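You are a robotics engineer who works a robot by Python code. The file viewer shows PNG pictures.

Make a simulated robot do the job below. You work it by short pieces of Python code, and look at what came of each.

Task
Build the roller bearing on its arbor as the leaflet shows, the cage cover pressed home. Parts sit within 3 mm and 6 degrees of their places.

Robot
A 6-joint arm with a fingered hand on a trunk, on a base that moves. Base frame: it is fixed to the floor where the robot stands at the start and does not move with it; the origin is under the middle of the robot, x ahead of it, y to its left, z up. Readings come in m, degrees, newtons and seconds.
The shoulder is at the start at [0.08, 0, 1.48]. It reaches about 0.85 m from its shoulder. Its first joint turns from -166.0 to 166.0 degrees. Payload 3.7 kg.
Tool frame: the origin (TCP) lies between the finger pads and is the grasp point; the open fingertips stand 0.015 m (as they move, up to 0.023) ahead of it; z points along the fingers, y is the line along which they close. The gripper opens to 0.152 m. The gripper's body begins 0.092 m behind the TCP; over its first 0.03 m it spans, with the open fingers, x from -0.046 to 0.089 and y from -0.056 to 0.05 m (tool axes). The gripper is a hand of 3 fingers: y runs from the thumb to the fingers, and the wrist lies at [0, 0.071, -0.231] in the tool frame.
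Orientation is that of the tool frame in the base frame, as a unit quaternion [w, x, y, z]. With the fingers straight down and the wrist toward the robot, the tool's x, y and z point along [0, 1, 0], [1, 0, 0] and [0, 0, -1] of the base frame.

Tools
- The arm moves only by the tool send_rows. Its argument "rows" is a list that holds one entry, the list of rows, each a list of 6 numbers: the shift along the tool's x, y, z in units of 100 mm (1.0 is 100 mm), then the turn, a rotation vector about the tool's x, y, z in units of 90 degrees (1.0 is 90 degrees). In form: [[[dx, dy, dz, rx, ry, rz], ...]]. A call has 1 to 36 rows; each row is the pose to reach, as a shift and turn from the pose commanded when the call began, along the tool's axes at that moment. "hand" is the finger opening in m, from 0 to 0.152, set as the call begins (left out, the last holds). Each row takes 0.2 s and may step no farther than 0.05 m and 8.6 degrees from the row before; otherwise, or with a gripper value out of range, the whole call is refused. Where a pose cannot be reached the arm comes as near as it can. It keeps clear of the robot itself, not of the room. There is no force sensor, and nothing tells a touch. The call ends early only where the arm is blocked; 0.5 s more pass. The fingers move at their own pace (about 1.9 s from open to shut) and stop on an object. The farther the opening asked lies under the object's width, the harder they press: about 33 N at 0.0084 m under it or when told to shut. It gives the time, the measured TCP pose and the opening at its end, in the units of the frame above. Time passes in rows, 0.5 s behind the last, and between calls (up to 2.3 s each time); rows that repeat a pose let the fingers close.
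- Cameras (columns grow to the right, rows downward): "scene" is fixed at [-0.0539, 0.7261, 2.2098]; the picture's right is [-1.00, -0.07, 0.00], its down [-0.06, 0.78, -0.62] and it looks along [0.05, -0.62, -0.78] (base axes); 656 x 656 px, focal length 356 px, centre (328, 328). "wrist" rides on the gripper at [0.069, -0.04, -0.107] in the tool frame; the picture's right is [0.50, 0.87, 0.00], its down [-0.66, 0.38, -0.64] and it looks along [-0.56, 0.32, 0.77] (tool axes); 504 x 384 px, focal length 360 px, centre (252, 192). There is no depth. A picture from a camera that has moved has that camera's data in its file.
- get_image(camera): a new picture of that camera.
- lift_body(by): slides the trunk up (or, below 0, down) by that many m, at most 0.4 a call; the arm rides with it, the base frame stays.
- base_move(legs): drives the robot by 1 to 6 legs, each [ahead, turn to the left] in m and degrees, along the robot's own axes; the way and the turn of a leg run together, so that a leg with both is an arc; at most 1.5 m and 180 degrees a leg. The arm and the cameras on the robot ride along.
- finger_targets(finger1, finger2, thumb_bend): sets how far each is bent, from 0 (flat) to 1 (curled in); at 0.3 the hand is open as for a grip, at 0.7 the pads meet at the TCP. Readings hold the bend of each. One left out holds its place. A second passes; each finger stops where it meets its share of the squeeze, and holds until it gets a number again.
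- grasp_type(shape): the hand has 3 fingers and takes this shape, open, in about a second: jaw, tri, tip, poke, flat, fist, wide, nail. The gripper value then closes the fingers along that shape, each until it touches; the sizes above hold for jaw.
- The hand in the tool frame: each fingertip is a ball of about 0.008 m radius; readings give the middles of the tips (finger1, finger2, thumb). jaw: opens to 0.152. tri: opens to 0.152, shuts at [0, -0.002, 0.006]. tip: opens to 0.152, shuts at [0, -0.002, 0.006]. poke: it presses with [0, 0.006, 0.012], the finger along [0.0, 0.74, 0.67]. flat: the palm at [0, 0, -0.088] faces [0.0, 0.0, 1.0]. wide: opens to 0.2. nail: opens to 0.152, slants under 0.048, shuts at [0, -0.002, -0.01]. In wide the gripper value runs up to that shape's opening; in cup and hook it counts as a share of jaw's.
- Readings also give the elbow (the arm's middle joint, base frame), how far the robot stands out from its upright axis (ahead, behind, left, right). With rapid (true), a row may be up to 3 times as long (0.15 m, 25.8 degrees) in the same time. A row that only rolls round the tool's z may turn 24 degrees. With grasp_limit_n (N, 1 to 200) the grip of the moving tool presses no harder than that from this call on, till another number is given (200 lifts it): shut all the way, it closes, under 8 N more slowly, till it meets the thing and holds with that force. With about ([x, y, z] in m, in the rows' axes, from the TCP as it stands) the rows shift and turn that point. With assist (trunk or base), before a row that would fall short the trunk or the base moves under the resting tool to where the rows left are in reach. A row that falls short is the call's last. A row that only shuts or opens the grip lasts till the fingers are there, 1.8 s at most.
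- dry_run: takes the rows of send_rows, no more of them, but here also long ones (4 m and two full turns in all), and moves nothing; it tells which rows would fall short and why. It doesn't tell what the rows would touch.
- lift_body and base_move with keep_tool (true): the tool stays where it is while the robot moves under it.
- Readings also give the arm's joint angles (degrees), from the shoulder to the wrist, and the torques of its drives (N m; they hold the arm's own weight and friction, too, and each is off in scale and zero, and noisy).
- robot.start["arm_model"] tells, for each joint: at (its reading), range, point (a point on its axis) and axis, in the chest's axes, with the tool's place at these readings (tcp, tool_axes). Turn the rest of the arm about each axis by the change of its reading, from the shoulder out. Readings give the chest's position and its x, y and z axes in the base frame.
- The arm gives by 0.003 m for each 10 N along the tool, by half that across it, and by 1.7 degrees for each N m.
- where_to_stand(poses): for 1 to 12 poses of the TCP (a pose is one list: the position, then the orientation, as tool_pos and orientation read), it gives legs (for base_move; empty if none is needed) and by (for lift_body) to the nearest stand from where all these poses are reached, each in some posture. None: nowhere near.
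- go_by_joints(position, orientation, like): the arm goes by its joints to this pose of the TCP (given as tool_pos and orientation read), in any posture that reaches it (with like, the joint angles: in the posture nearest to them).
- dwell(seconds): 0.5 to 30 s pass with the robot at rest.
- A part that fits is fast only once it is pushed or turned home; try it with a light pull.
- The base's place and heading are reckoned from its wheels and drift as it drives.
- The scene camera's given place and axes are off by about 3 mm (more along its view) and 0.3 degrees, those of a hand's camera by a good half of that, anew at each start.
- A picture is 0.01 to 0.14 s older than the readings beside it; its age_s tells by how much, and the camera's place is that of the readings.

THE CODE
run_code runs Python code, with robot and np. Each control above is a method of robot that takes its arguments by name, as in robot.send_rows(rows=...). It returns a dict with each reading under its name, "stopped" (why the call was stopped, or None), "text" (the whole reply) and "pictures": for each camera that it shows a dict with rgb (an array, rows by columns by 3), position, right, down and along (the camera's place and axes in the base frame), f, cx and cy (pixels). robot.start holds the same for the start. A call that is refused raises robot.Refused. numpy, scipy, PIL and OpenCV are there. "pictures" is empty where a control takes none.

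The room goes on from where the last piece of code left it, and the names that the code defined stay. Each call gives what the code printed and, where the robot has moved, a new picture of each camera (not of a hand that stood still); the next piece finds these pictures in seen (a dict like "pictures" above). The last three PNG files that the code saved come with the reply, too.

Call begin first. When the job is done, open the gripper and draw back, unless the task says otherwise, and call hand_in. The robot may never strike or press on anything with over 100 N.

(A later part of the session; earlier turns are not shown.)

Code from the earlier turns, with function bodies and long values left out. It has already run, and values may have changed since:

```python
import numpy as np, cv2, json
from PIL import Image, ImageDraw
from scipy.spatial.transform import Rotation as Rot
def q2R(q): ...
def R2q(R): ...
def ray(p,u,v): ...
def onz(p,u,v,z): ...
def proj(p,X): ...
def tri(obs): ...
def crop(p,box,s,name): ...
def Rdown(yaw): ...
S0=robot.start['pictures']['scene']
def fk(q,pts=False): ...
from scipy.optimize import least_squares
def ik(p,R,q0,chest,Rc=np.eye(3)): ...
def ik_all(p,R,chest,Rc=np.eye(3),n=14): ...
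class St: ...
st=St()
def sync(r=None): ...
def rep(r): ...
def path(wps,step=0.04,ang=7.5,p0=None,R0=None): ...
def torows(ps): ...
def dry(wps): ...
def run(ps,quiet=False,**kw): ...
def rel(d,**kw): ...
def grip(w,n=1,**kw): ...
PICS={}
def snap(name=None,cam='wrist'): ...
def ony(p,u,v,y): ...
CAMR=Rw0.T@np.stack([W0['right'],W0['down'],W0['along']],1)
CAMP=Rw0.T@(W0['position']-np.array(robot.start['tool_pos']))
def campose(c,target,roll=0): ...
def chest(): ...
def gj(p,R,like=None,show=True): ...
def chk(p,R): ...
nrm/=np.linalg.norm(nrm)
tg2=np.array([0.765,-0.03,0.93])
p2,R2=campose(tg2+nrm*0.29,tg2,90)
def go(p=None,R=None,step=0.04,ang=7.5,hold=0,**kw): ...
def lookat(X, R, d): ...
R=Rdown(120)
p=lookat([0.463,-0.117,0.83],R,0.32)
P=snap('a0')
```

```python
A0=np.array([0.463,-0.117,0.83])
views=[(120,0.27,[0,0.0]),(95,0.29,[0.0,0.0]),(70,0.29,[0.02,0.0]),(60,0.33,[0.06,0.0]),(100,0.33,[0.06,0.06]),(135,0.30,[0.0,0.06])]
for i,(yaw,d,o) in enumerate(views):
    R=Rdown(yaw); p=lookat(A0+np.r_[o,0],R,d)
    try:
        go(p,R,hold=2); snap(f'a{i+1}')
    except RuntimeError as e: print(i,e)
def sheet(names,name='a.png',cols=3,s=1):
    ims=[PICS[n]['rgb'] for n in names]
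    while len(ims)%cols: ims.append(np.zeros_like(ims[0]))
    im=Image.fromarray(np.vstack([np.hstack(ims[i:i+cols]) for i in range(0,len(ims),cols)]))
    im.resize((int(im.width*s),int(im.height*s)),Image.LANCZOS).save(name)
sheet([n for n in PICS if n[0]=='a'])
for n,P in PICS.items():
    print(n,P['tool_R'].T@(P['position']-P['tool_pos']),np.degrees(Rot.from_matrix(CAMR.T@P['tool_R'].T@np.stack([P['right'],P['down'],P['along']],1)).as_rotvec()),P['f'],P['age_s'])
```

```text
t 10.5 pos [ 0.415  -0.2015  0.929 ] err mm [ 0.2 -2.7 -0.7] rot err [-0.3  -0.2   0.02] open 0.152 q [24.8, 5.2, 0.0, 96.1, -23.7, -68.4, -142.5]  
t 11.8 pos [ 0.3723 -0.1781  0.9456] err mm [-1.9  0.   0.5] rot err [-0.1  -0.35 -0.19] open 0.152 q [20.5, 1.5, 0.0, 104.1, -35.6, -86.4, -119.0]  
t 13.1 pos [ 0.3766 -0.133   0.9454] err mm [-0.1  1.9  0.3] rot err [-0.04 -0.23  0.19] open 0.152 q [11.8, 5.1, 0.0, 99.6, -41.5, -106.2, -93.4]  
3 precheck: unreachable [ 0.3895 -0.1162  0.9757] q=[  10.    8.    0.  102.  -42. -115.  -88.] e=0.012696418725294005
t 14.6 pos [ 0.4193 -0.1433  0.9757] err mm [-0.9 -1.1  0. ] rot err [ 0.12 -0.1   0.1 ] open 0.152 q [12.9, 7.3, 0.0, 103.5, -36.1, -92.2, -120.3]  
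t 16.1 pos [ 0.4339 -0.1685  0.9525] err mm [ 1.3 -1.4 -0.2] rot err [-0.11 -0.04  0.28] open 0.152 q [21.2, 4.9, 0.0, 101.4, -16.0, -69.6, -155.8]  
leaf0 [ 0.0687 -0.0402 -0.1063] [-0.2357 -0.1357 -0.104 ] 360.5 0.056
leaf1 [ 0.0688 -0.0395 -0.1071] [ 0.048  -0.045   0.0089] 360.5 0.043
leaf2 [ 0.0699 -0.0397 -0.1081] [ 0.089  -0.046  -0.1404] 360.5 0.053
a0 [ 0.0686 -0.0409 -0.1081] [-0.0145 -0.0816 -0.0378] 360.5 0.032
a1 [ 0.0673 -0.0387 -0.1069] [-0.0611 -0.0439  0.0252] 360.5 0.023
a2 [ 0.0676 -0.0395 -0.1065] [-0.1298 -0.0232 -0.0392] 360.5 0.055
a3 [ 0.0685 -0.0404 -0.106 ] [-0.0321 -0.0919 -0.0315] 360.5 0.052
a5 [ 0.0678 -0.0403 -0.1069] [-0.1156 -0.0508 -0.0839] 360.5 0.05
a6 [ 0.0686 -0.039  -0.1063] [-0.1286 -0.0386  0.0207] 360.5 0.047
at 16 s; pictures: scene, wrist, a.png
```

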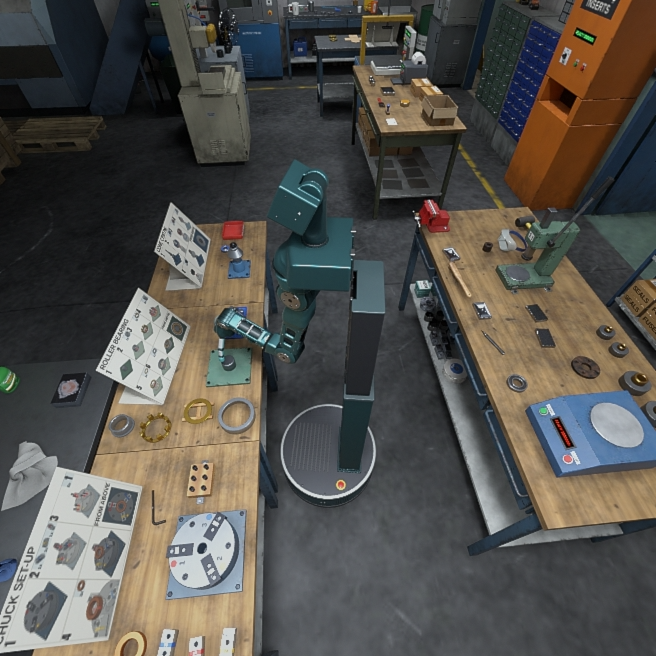

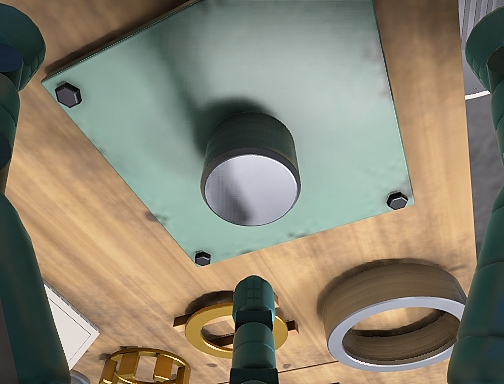

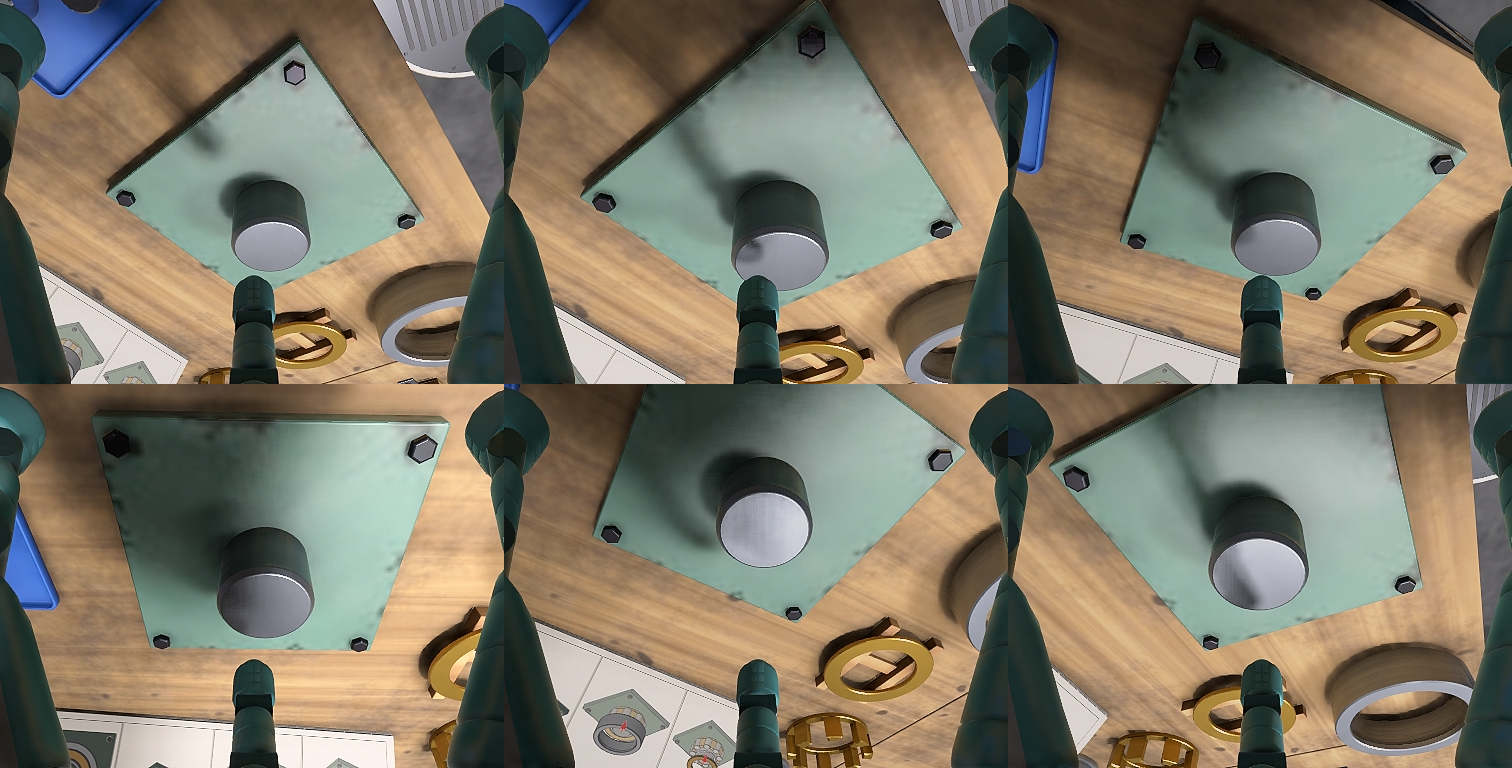

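```python
G=PICS
# corners: RN (robot side,-y), FN (far,-y), RP(robot side,+y), FP
print('RN',tri([(G['a0'],299,42),(G['a2'],1197-1008,20),(G['a3'],93,421-384)]))
print('FN',tri([(G['a0'],107,194),(G['a1'],581-504,196),(G['a2'],1121-1008,241),(G['a3'],153,648-384),(G['a5'],593-504,536-384),(G['a6'],42,82)]))
print('RP',tri([(G['a0'],424,218),(G['a1'],961-504,227),(G['a2'],1466-1008,154),(G['a3'],448,428-384),(G['a5'],965-504,452-384),(G['a6'],414,203)]))
print('FP',tri([(G['a3'],368,651-384),(G['a5'],798-504,622-384),(G['a6'],203,267)]))
print('top',tri([(G['a0'],271.5,246),(G['a2'],1276-1008,247),(G['a3'],265.5,605-384),(G['a5'],764-504,529-384),(G['a6'],250.5,189)]))
```

```text
RN (array([ 0.3716, -0.2206,  0.8509]), [array([-0.2,  1.4]), array([-1.9,  1.1]), array([-0., -3.])])
FN (array([ 0.5593, -0.1901,  0.8508]), [array([ 0.4, -0.5]), array([-0.1,  0.6]), array([-0.4,  0.6]), array([-1.1, -1.9]), array([0.7, 0.2]), array([-1.3,  1.9])])
RP (array([ 0.3413, -0.0351,  0.8538]), [array([-0.6,  1.5]), array([ 1.2, -0.2]), array([-0.1, -0.2]), array([-0.4, -2.8]), array([-0.9, -0.1]), array([-0.9,  0.6])])
FP (array([ 0.52  , -0.0101,  0.8606]), [array([-0.5, -0.8]), array([ 0.1, -0.5]), array([-0.5,  1.3])])
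top (array([ 0.4489, -0.1132,  0.8959]), [array([ 0.3, -1. ]), array([-0.4, -1. ]), array([-0.7,  0.2]), array([0.1, 1. ]), array([0. , 1.7])])
at 16 s; pictures: none, as the robot has not moved
```

```python
lib3=r'''
from scipy.ndimage import map_coordinates, gaussian_filter
def camR(P): return np.stack([P['right'],P['down'],P['along']],1)
def withpose(P,pos,R):
    Q=dict(P);Q['position']=pos;Q['right'],Q['down'],Q['along']=R[:,0],R[:,1],R[:,2];return Q
def pert(P,d):
    R=camR(P); return withpose(P,np.array(P['position'])+R@d[:3],R@Rot.from_rotvec(d[3:]).as_matrix())
def circ(c,r,z,n=60,a0=0,a1=360):
    a=np.radians(np.linspace(a0,a1,n,endpoint=False)+(a1-a0)/n/2)
    X=np.stack([c[0]+r*np.cos(a),c[1]+r*np.sin(a),np.full(n,z)],1); T=np.stack([-np.sin(a),np.cos(a),0*a],1); return X,T
def seg(a,b,n=15,m=0.05):
    a=np.array(a,float);b=np.array(b,float);t=np.linspace(m,1-m,n)[:,None]
    return a+(b-a)*t,np.tile((b-a)/np.linalg.norm(b-a),(n,1))
def sil(P,c,r,z0,z1,n=8):
    o=np.array(P['position'])[:2]-np.array(c[:2]);d=np.linalg.norm(o);a=np.arctan2(o[1],o[0]);h=np.arccos(min(1,r/d));out=[]
    for s in(-1,1):
        x,y=c[0]+r*np.cos(a+s*h),c[1]+r*np.sin(a+s*h);out.append(seg([x,y,z0],[x,y,z1],n,0.12))
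    return cat(out)
def azim(P,c):
    o=np.array(P['position'])[:2]-np.array(c[:2]);return np.degrees(np.arctan2(o[1],o[0]))
def cat(L): return np.vstack([l[0] for l in L]),np.vstack([l[1] for l in L])
def smooth(P):
    if '_sm' not in P: P['_sm']=gaussian_filter(np.sqrt(P['rgb'].astype(float)+8)*20,(0.6,0.6,0))
    return P['_sm']
def edges(P,X,T,w,mask=None,thr=3.0):
    im=smooth(P); uv=proj(P,X); t=proj(P,X+T*1e-4)-uv; t/=np.linalg.norm(t,axis=1)[:,None]+1e-12; n=np.stack([-t[:,1],t[:,0]],1)
    s=np.arange(-w-0.75,w+0.76,0.25); prof=0
    for k in(-1,0,1):
        pts=uv[:,None,:]+n[:,None,:]*s[None,:,None]+t[:,None,:]*k
        prof=prof+np.stack([map_coordinates(im[...,c],[pts[...,1]-0.5,pts[...,0]-0.5],order=1,mode='nearest') for c in range(3)],-1)/3
    g=np.linalg.norm(prof[:,4:]-prof[:,:-4],axis=2)/np.sqrt(3); ss=s[2:-2]
    gw=g*np.exp(-0.5*(ss/(1.3*w))**2)
    ispk=np.zeros_like(g,bool); ispk[:,1:-1]=(g[:,1:-1]>=g[:,:-2])&(g[:,1:-1]>=g[:,2:])
    i=np.argmax(gw*ispk,1); i=np.clip(i,1,len(ss)-2); ar=np.arange(len(i))
    a,b,c=g[ar,i-1],g[ar,i],g[ar,i+1]; off=ss[i]+0.25*np.clip(0.5*(a-c)/(a-2*b+c-1e-9),-1,1)
    H,W=im.shape[:2]; ok=ispk[ar,i]&(b>thr)&(uv[:,0]>3)&(uv[:,0]<W-3)&(uv[:,1]>3)&(uv[:,1]<H-3)
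    if mask is not None:
        ui=np.clip(uv.astype(int),0,[W-1,H-1]); ok&=~mask[ui[:,1],ui[:,0]]
    return uv+n*off[:,None],n,ok
def polymask(polys,shape=(384,504)):
    m=np.zeros(shape,np.uint8)
    for p in polys: cv2.fillPoly(m,[np.array(p,np.int32)],1)
    return m.astype(bool)
OPENMASK=polymask([[(0,0),(30,5),(52,45),(40,85),(24,110),(14,190),(36,240),(76,384),(0,384)],[(504,0),(470,15),(460,50),(486,105),(488,200),(462,260),(442,384),(504,384)],[(228,300),(234,276),(254,269),(274,276),(281,300),(283,384),(225,384)]])
def fit(model,x0,sig,pics,ws=(6,4,2.5,2,1.5),camsig=(0.001,0.0025),mountsig=None,masks=None,verbose=True,fs=0.4):
    keys=[k for k in x0 if k in sig]; sg=np.array([sig[k] for k in keys]); N=len(pics)
    nc=6*N if camsig else 0; nm=6 if mountsig else 0
    v=np.zeros(len(keys)+nc+nm)
    for P in pics: smooth(P)
    def unpack(v):
        x=dict(x0)
        for i,k in enumerate(keys): x[k]=x0[k]+v[i]*sg[i]
        m=v[len(v)-6:]*np.repeat(mountsig,3) if nm else np.zeros(6)
        Q=[pert(P,m+(v[len(keys)+6*j:len(keys)+6*j+6]*np.repeat(camsig,3) if nc else 0)) for j,P in enumerate(pics)]
        return x,Q,m
    for w in ws:
        x,Q,m=unpack(v); obs=[]
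        for j,P in enumerate(Q):
            out=model(x,P); X,T=out[0],out[1]
            e,n,ok=edges(P,X,T,w,P.get('mask',OPENMASK) if masks is None else masks[j])
            if len(out)>2: ok&=out[2]
            obs.append((e,n,ok))
        def res(v,raw=False):
            x,Q,m=unpack(v); r=[]
            for P,(e,n,ok) in zip(Q,obs):
                r.append((((proj(P,model(x,P)[0])-e)*n).sum(1))[ok])
            if raw: return r
            r=np.concatenate(r); c=max(fs,w/4)
            return np.r_[np.sign(r)*np.sqrt(c*c*np.log1p((r/c)**2))/0.8,v]
        sol=least_squares(res,v,max_nfev=12); v=sol.x
    x,Q,m=unpack(v); C=np.linalg.inv(sol.jac.T@sol.jac); sd=np.sqrt(np.diag(C))
    if verbose:
        print({k:(round(float(x[k]),5),round(float(sd[i]*sg[i]),5)) for i,k in enumerate(keys)})
        print('med res',[(round(float(np.median(np.abs(r))),2),len(r)) if len(r) else None for r in res(v,True)])
        if nm: print('mount',m[:3]*1e3,np.degrees(m[3:]),'sd',sd[-6:]*np.repeat(mountsig,3)*[1e3,1e3,1e3,57,57,57])
    return x,Q,m
def overlay(P,X,box=None,s=3,col=(255,0,0),extra=None,gain=None):
    box=box or (0,0,P['rgb'].shape[1],P['rgb'].shape[0]); box=tuple(int(b) for b in box)
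    rgb=P['rgb'] if gain is None else (255*(P['rgb']/255.)**gain).astype(np.uint8)
    im=Image.fromarray(rgb).crop(box); im=im.resize((int(im.width*s),int(im.height*s)),Image.BICUBIC); d=ImageDraw.Draw(im)
    for XX,cc in [(X,col)]+(extra or []):
        if XX is None: continue
        for u,v in (proj(P,np.atleast_2d(XX))-box[:2])*s: d.ellipse((u-1,v-1,u+1,v+1),fill=cc)
    return im
def boxof(P,X,m=15):
    uv=proj(P,X); return (max(0,uv[:,0].min()-m),max(0,uv[:,1].min()-m),min(P['rgb'].shape[1],uv[:,0].max()+m),min(P['rgb'].shape[0],uv[:,1].max()+m))
def tile(ims,name='a.png',cols=2):
    w=max(i.width for i in ims);h=max(i.height for i in ims);rows=(len(ims)+cols-1)//cols
    o=Image.new('RGB',(w*min(cols,len(ims)),h*rows))
    for k,i in enumerate(ims): o.paste(i,((k%cols)*w,(k//cols)*h))
    o.save(name)
'''
open('lib3.py','w').write(lib3); exec(lib3)
def plate_edges(x,P,n=16):
    c=np.array([x['cx'],x['cy']]); a=np.radians(x['yaw']); M=np.array([[np.cos(a),-np.sin(a)],[np.sin(a),np.cos(a)]])
    K=[np.r_[c+M@np.array(s)*x['hs'],x['zp']] for s in((1,1),(-1,1),(-1,-1),(1,-1))]
    return [seg(K[i],K[(i+1)%4],n) for i in range(4)]
def arbor_edges(x,P):
    c=np.array([x['cx'],x['cy']]); az=azim(P,c)
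    return [circ(c,x['r1'],x['z1'],50),circ(c,x['r2'],x['zp'],20,az-70,az+70),sil(P,c,x['r2'],x['zp'],x['z1']-0.004)]
def m_plate(x,P): return cat(plate_edges(x,P)+arbor_edges(x,P))
x0=dict(cx=0.449,cy=-0.1132,yaw=9.2,hs=0.094,zp=0.853,r1=0.0245,z1=0.896,r2=0.0265)
sig=dict(cx=.005,cy=.005,yaw=2,hs=.004,zp=.005,r1=.003,z1=.005,r2=.003)
names=['a0','a1','a2','a3','a5','a6']
xp,Q,m=fit(m_plate,x0,sig,[PICS[n] for n in names],mountsig=(0.002,0.004),ws=(8,5,3,2,1.5))
tile([overlay(P,m_plate(xp,P)[0],s=1.6) for P in Q[:4]],'a.png')
tile([overlay(P,m_plate(xp,P)[0],boxof(P,cat(arbor_edges(xp,P))[0]),s=4) for P in Q],'b.png',3)
```

```text
{'cx': (0.44926, 0.00108), 'cy': (-0.11275, 0.00111), 'yaw': (9.20322, 0.22829), 'hs': (0.09482, 0.00085), 'zp': (0.85277, 0.0023), 'r1': (0.02724, 0.00025), 'z1': (0.89734, 0.00206), 'r2': (0.02951, 0.00027)}
med res [(0.23, 143), (0.23, 133), (0.26, 136), (0.24, 147), (0.33, 131), (0.24, 140)]
mount [ 0.0456 -0.1883  0.0602] [ 0.1335 -0.0608 -0.096 ] sd [1.1083 1.4804 1.775  0.094  0.1481 0.1706]
at 16 s; pictures: a.png, b.png
```

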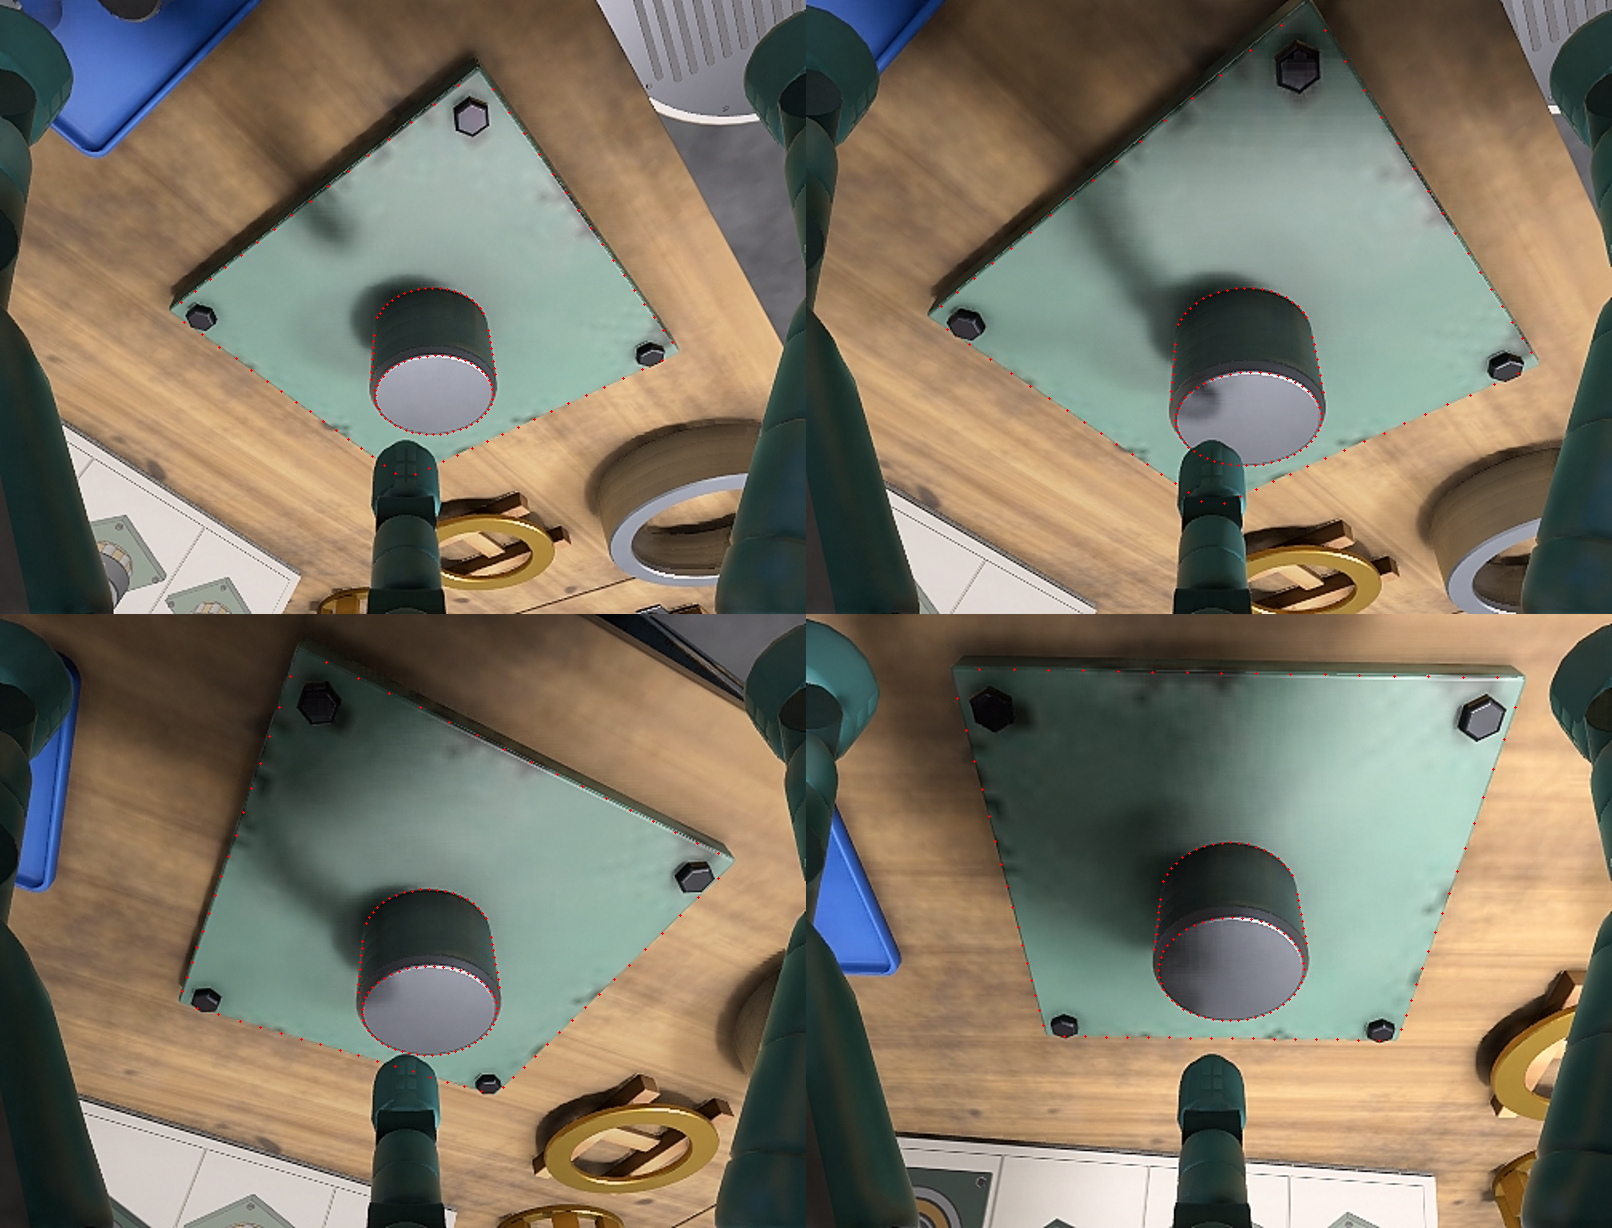

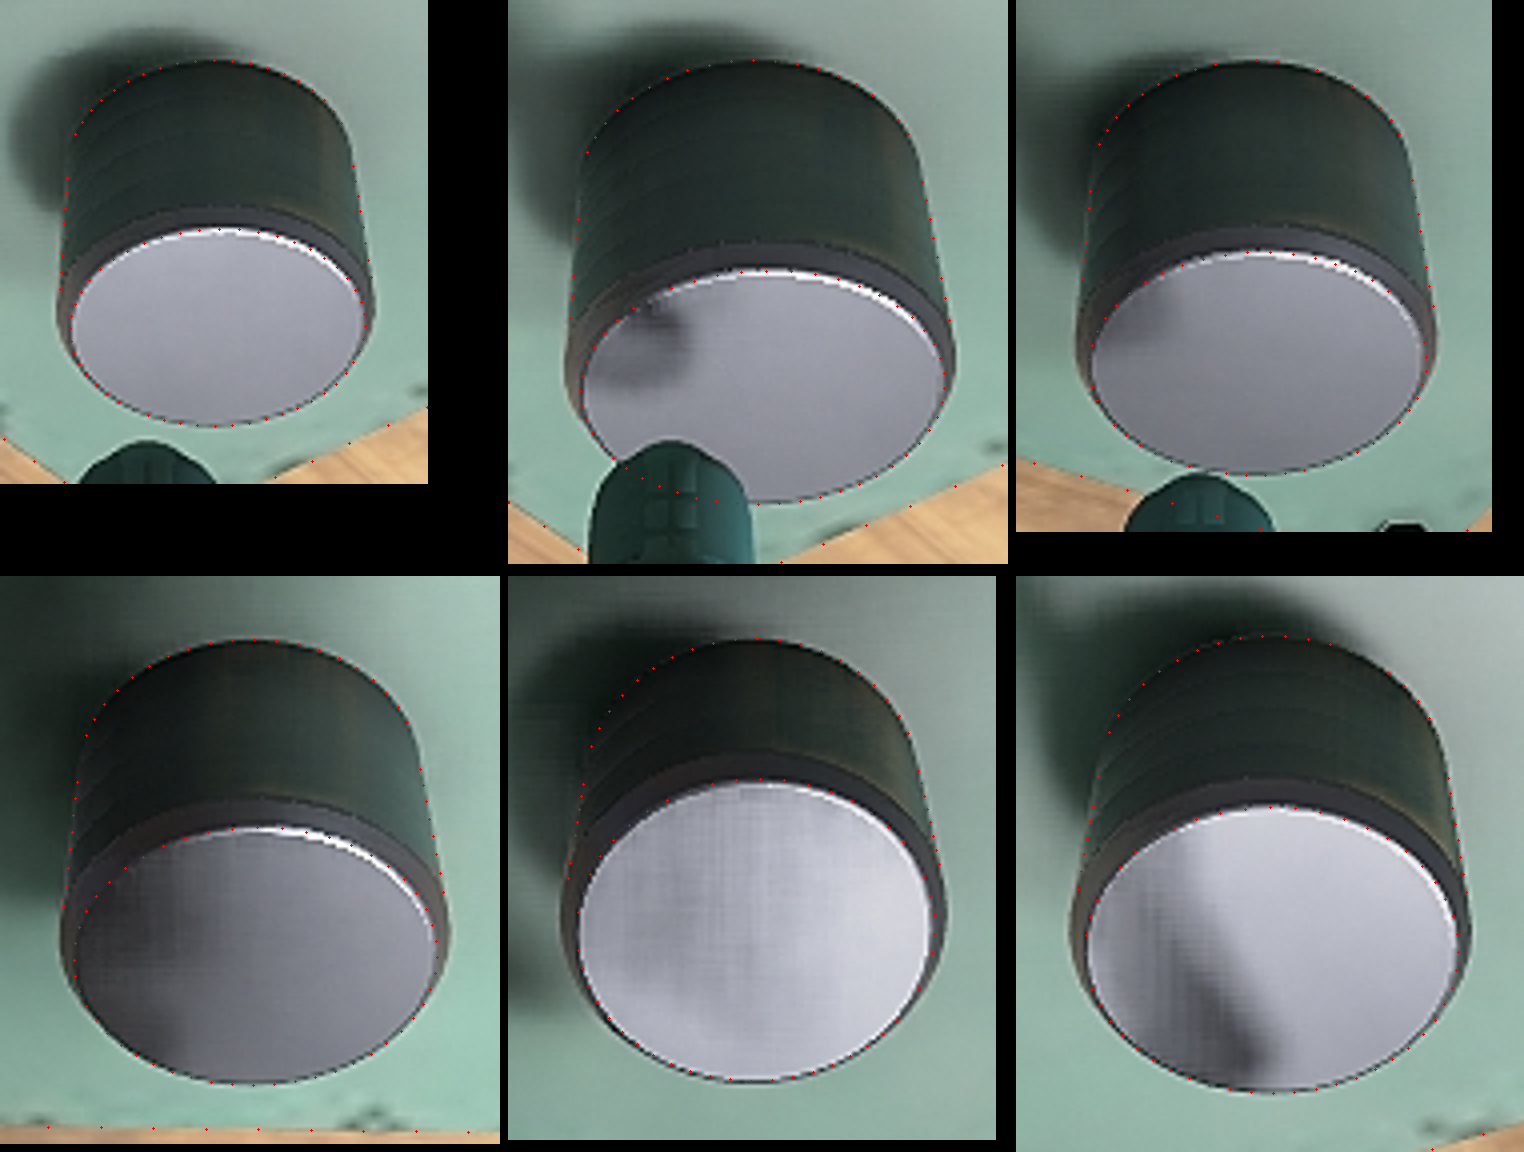

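```python
for n,(u,v) in dict(tray=(234,323),outer=(237,416),cover=(198,411),cage=(156,428),inner=(122,425)).items(): print(n,onz(S0,u,v,0.86))
def view(name,X,yaw,d,R=None,off=(0,0,0)):
    R=Rdown(yaw) if R is None else R; p=lookat(X,R,d)+np.array(off)
    try:
        go(p,R,hold=2); return snap(name)
    except RuntimeError as e:
        if 'precheck' not in str(e): raise
        print(name,e)
O0=[0.36,0.135,0.88];C0=[0.523,0.125,0.875]
view('o0',O0,150,0.26); view('o1',O0,120,0.26)
view('c0',C0,120,0.25); view('c1',C0,100,0.25);view('c2',C0,160,0.25)
sheet([n for n in PICS if n[0] in 'oc'])
```

```text
tray [ 0.4861 -0.3441  0.86  ]
outer [0.3587 0.1346 0.86  ]
cover [0.5227 0.1247 0.86  ]
cage [0.6667 0.208  0.86  ]
inner [0.8063 0.2057 0.86  ]
t 18.0 pos [0.3591 0.0473 0.9735] err mm [-0.   0.8  1.4] rot err [-0.14 -0.21 -0.41] open 0.152 q [-21.3, -9.8, 0.0, 121.8, -30.7, -85.1, -133.2]  
t 19.2 pos [0.3137 0.0593 0.9733] err mm [-1.3  0.5  1.2] rot err [-0.27 -0.31 -0.09] open 0.152 q [-31.7, -9.9, 0.0, 121.9, -42.8, -107.5, -103.3]  
t 21.1 pos [0.4784 0.0516 0.9603] err mm [-2.8 -2.8  0.9] rot err [-0.14  0.08  0.02] open 0.152 q [-17.4, 14.4, 0.0, 90.3, -39.1, -93.3, -109.1]  
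t 22.1 pos [0.4593 0.0714 0.9597] err mm [-0.3 -1.5  0.3] rot err [-0.25  0.21  0.21] open 0.152 q [-21.2, 16.7, 0.0, 86.7, -41.6, -107.5, -90.6]  
t 24.2 pos [0.5372 0.0434 0.9585] err mm [ 0.8 -0.7 -0.9] rot err [-0.22 -0.29 -0.11] open 0.152 q [-9.9, 16.9, 0.0, 86.2, -20.4, -68.1, -148.6]
at 24 s; pictures: scene, wrist, a.png
```

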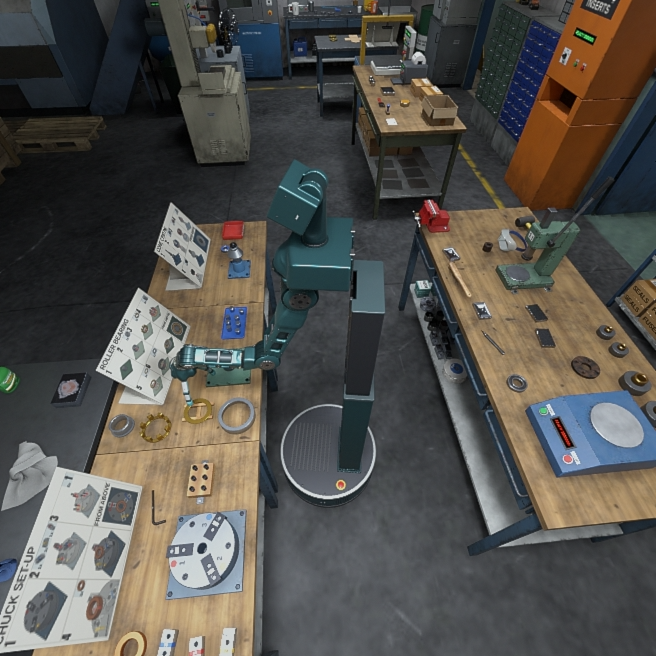

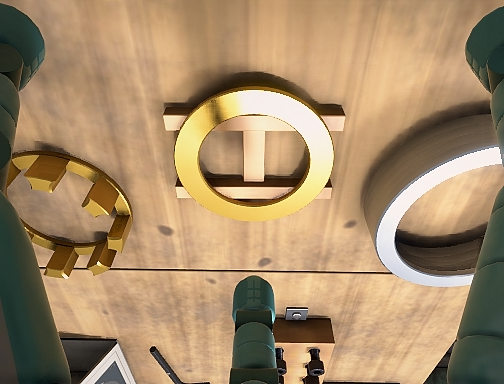

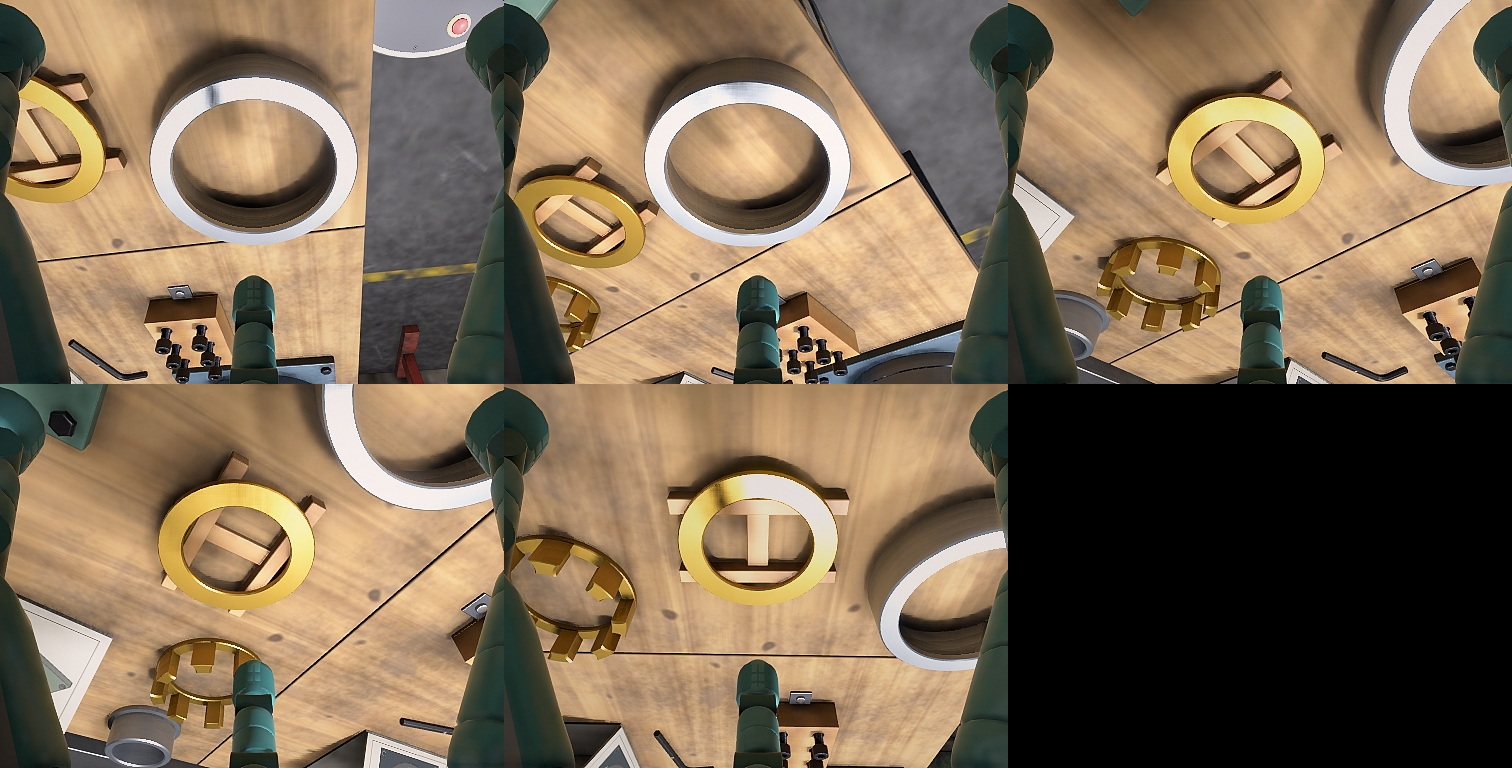

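```python
def m_ring(x,P):
    c=np.array([x['cx'],x['cy']]); az=azim(P,c)
    L=[circ(c,x['ro'],x['z'],60),circ(c,x['ri'],x['z'],60)]
    if 'zb' in x: L.append(circ(c,x['rb'],x['zb'],16,az-45,az+45))
    return cat(L)
print(tri([(G['o0'],254,160),(G['o1'],243.5,164)]))
print(tri([(G['c0'],238,158),(G['c1'],237,161),(G['c2'],254,154)]))
xo,Qo,_=fit(m_ring,dict(cx=.355,cy=.14,ro=.07,ri=.056,z=.885),dict(cx=.01,cy=.01,ro=.01,ri=.01,z=.01),[G['o0'],G['o1'],G['c2'],G['a6'],G['c0']],ws=(14,10,6,3,2,1.5))
xc,Qc,_=fit(m_ring,dict(cx=.518,cy=.127,ro=.055,ri=.038,z=.86),dict(cx=.01,cy=.01,ro=.01,ri=.01,z=.01),[G['c0'],G['c1'],G['c2'],G['o1'],G['a5']],ws=(14,10,6,3,2,1.5))
tile([overlay(P,m_ring(xo,P)[0],boxof(P,m_ring(xo,P)[0],30),s=3,gain=0.7) for P in Qo[:4]],'a.png')
tile([overlay(P,m_ring(xc,P)[0],boxof(P,m_ring(xc,P)[0],20),s=4) for P in Qc[:4]],'b.png')
```

```text
(array([0.3576, 0.1215, 0.8606]), [array([-0.2,  0.9]), array([-0.2, -0.9])])
(array([0.5247, 0.1111, 0.8435]), [array([0.4, 0.7]), array([-1.1, -1.8]), array([-0.7,  1.2])])
{'cx': (0.35538, 0.00062), 'cy': (0.13014, 0.00108), 'ro': (0.06704, 0.00039), 'ri': (0.05924, 0.00033), 'z': (0.88088, 0.0011)}
med res [(0.66, 38), (0.59, 48), (0.42, 20), (0.29, 55), (0.47, 14)]
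{'cx': (0.52093, 0.00082), 'cy': (0.12146, 0.00099), 'ro': (0.0482, 0.00026), 'ri': (0.04816, 0.00026), 'z': (0.85131, 0.00126)}
med res [(0.72, 58), (0.59, 61), (0.47, 58), (0.58, 76), (0.57, 80)]
at 24 s; pictures: a.png, b.png
```

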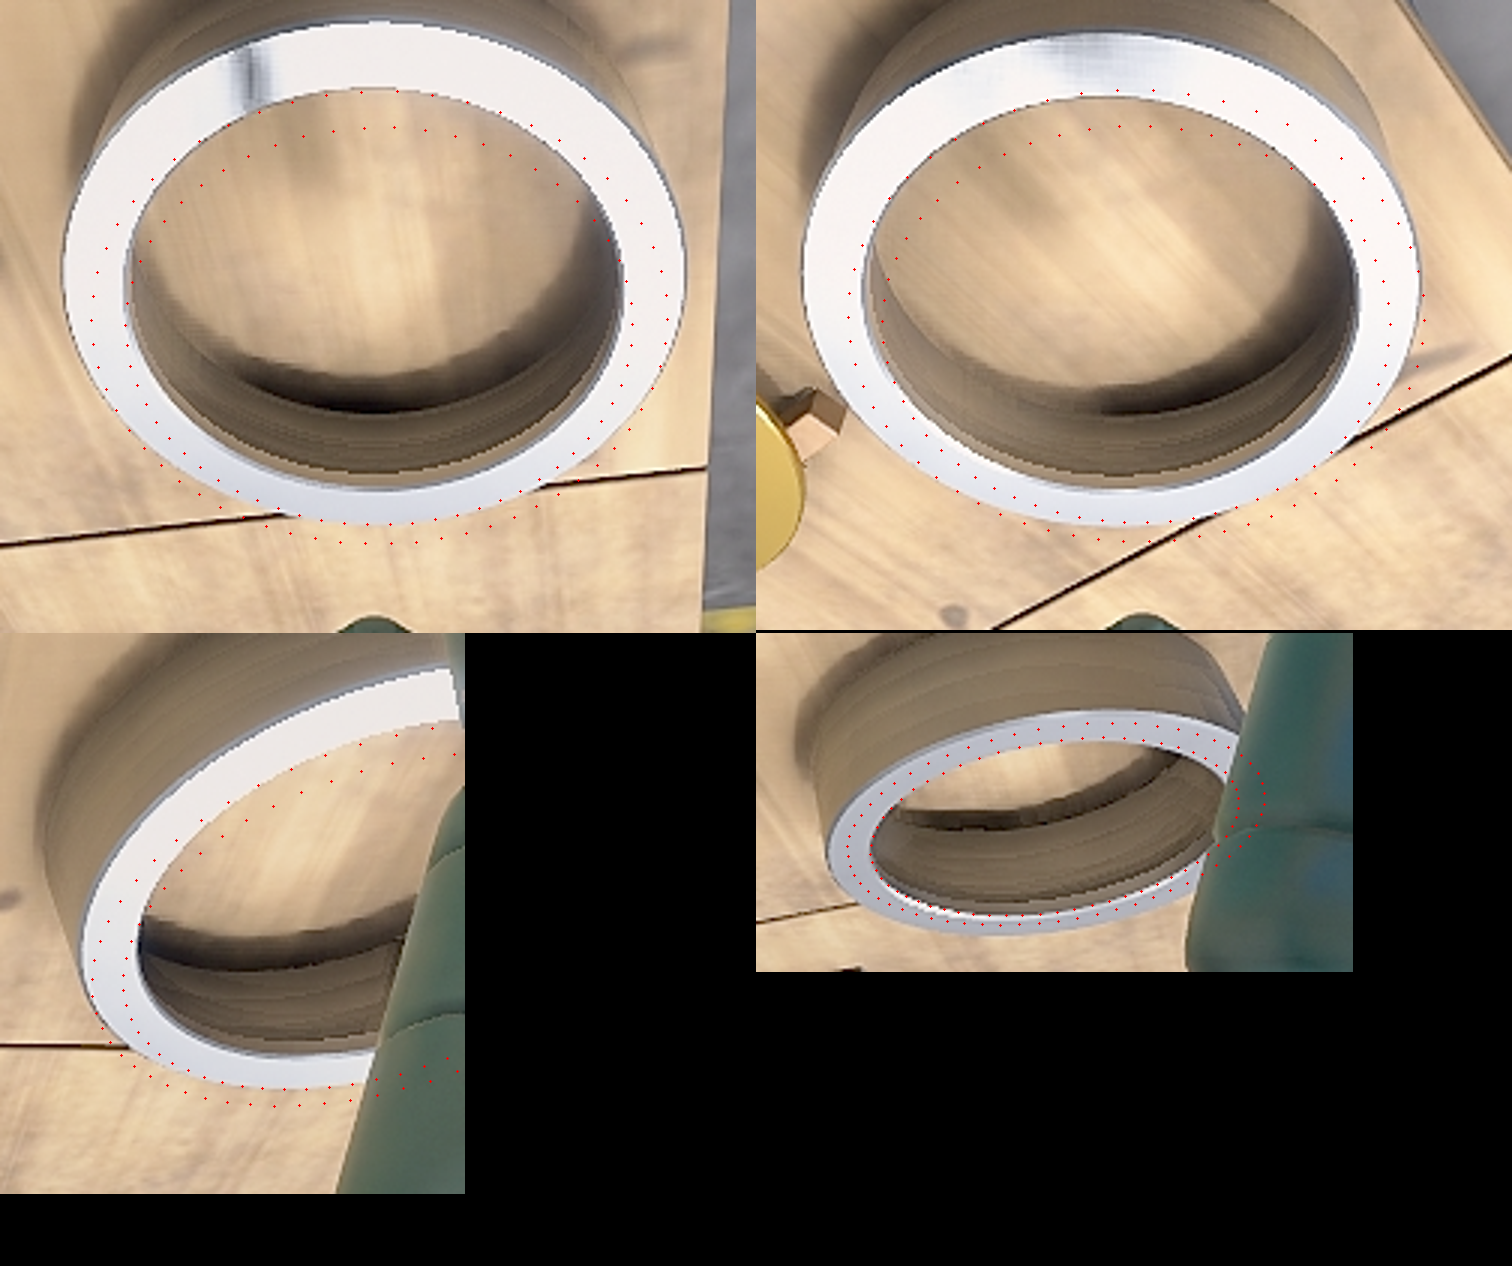

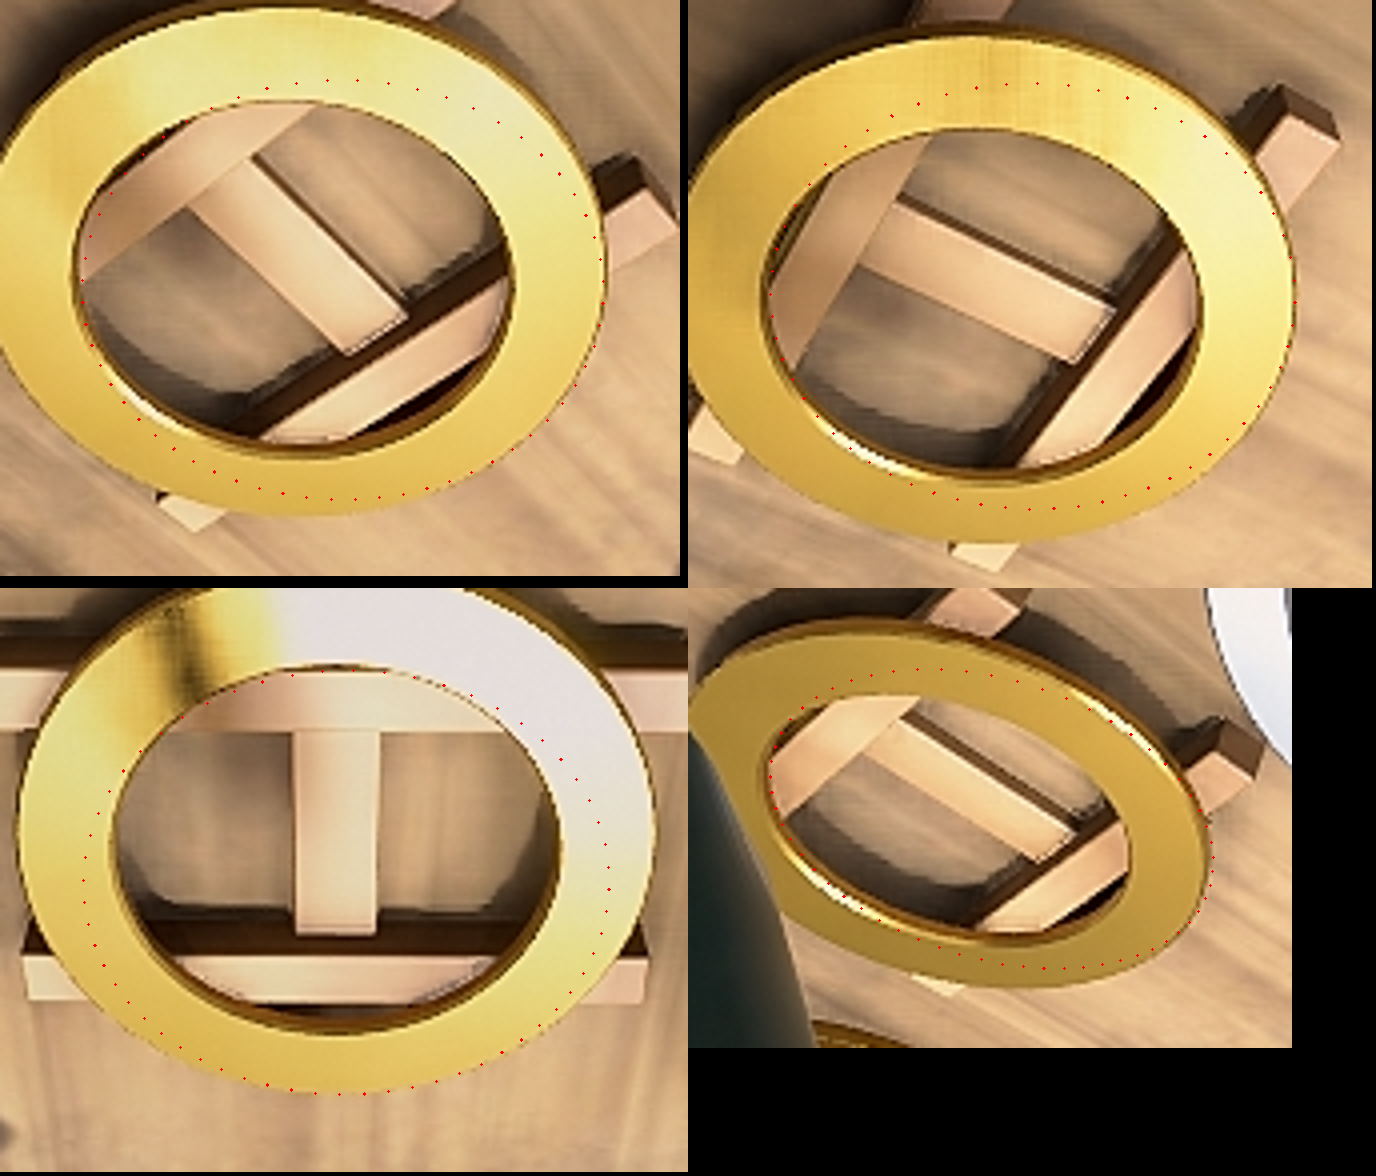

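```python
def seedc(obs,z0):
    # obs: list of (P, pts); fits centre, r, z
    def f(v):
        return np.concatenate([[np.linalg.norm(onz(P,u,w,v[3])[:2]-v[:2])-v[2] for u,w in pts] for P,pts in obs]+[[(v[3]-z0)*1e-2]])
    X=np.array([onz(P,u,w,z0) for P,pts in obs for u,w in pts]); c=X.mean(0)
    r=least_squares(f,[c[0],c[1],np.linalg.norm(X-c,axis=1).mean(),z0],x_scale=0.01); print('seed',r.x,np.abs(r.fun).max()); return r.x
a=seedc([(G['o0'],[(150,160),(358,163),(254,77),(254,245)]),(G['o1'],[(140,164),(346,166),(243,82),(243,246)]),(G['a6'],[(327,345),(420,296),(385,370)])],0.885)
xo,Qo,_=fit(m_ring,dict(cx=a[0],cy=a[1],ro=a[2],ri=a[2]*0.8,z=a[3]),dict(cx=.01,cy=.01,ro=.01,ri=.01,z=.01),[G['o0'],G['o1'],G['c2'],G['a6'],G['c0']],ws=(5,3,2,1.5))
a=seedc([(G['c0'],[(160,158),(316,160),(238,96),(238,223)]),(G['c2'],[(175,154),(334,154),(254,90),(254,221)]),(G['a5'],[(318,282),(429,275),(375,252),(368,318)])],0.86)
xc,Qc,_=fit(m_ring,dict(cx=a[0],cy=a[1],ro=a[2],ri=a[2]*0.71,z=a[3]),dict(cx=.01,cy=.01,ro=.01,ri=.01,z=.01),[G['c0'],G['c1'],G['c2'],G['o1'],G['a5'],G['a2']],ws=(5,3,2,1.5))
tile([overlay(P,m_ring(xo,P)[0],boxof(P,m_ring(xo,P)[0],30),s=3,gain=0.7) for P in Qo[:4]],'a.png')
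tile([overlay(P,m_ring(xc,P)[0],boxof(P,m_ring(xc,P)[0],20),s=3.5) for P in Qc[:6]],'b.png')
```

```text
seed [0.358  0.1224 0.0716 0.8783] 0.0008505198035077405
{'cx': (0.35795, 0.00058), 'cy': (0.12144, 0.00095), 'ro': (0.07082, 0.00033), 'ri': (0.05775, 0.00027), 'z': (0.87969, 0.00099)}
med res [(0.15, 117), (0.13, 117), (0.18, 58), (0.38, 90), (0.09, 46)]
seed [0.5243 0.1092 0.0563 0.8583] 0.003590329282950208
{'cx': (0.52431, 0.00071), 'cy': (0.11135, 0.00085), 'ro': (0.05562, 0.00023), 'ri': (0.03966, 0.00017), 'z': (0.85772, 0.00095)}
med res [(0.2, 120), (0.22, 120), (0.16, 118), (0.49, 104), (0.29, 119), (0.31, 115)]
at 24 s; pictures: a.png, b.png
```

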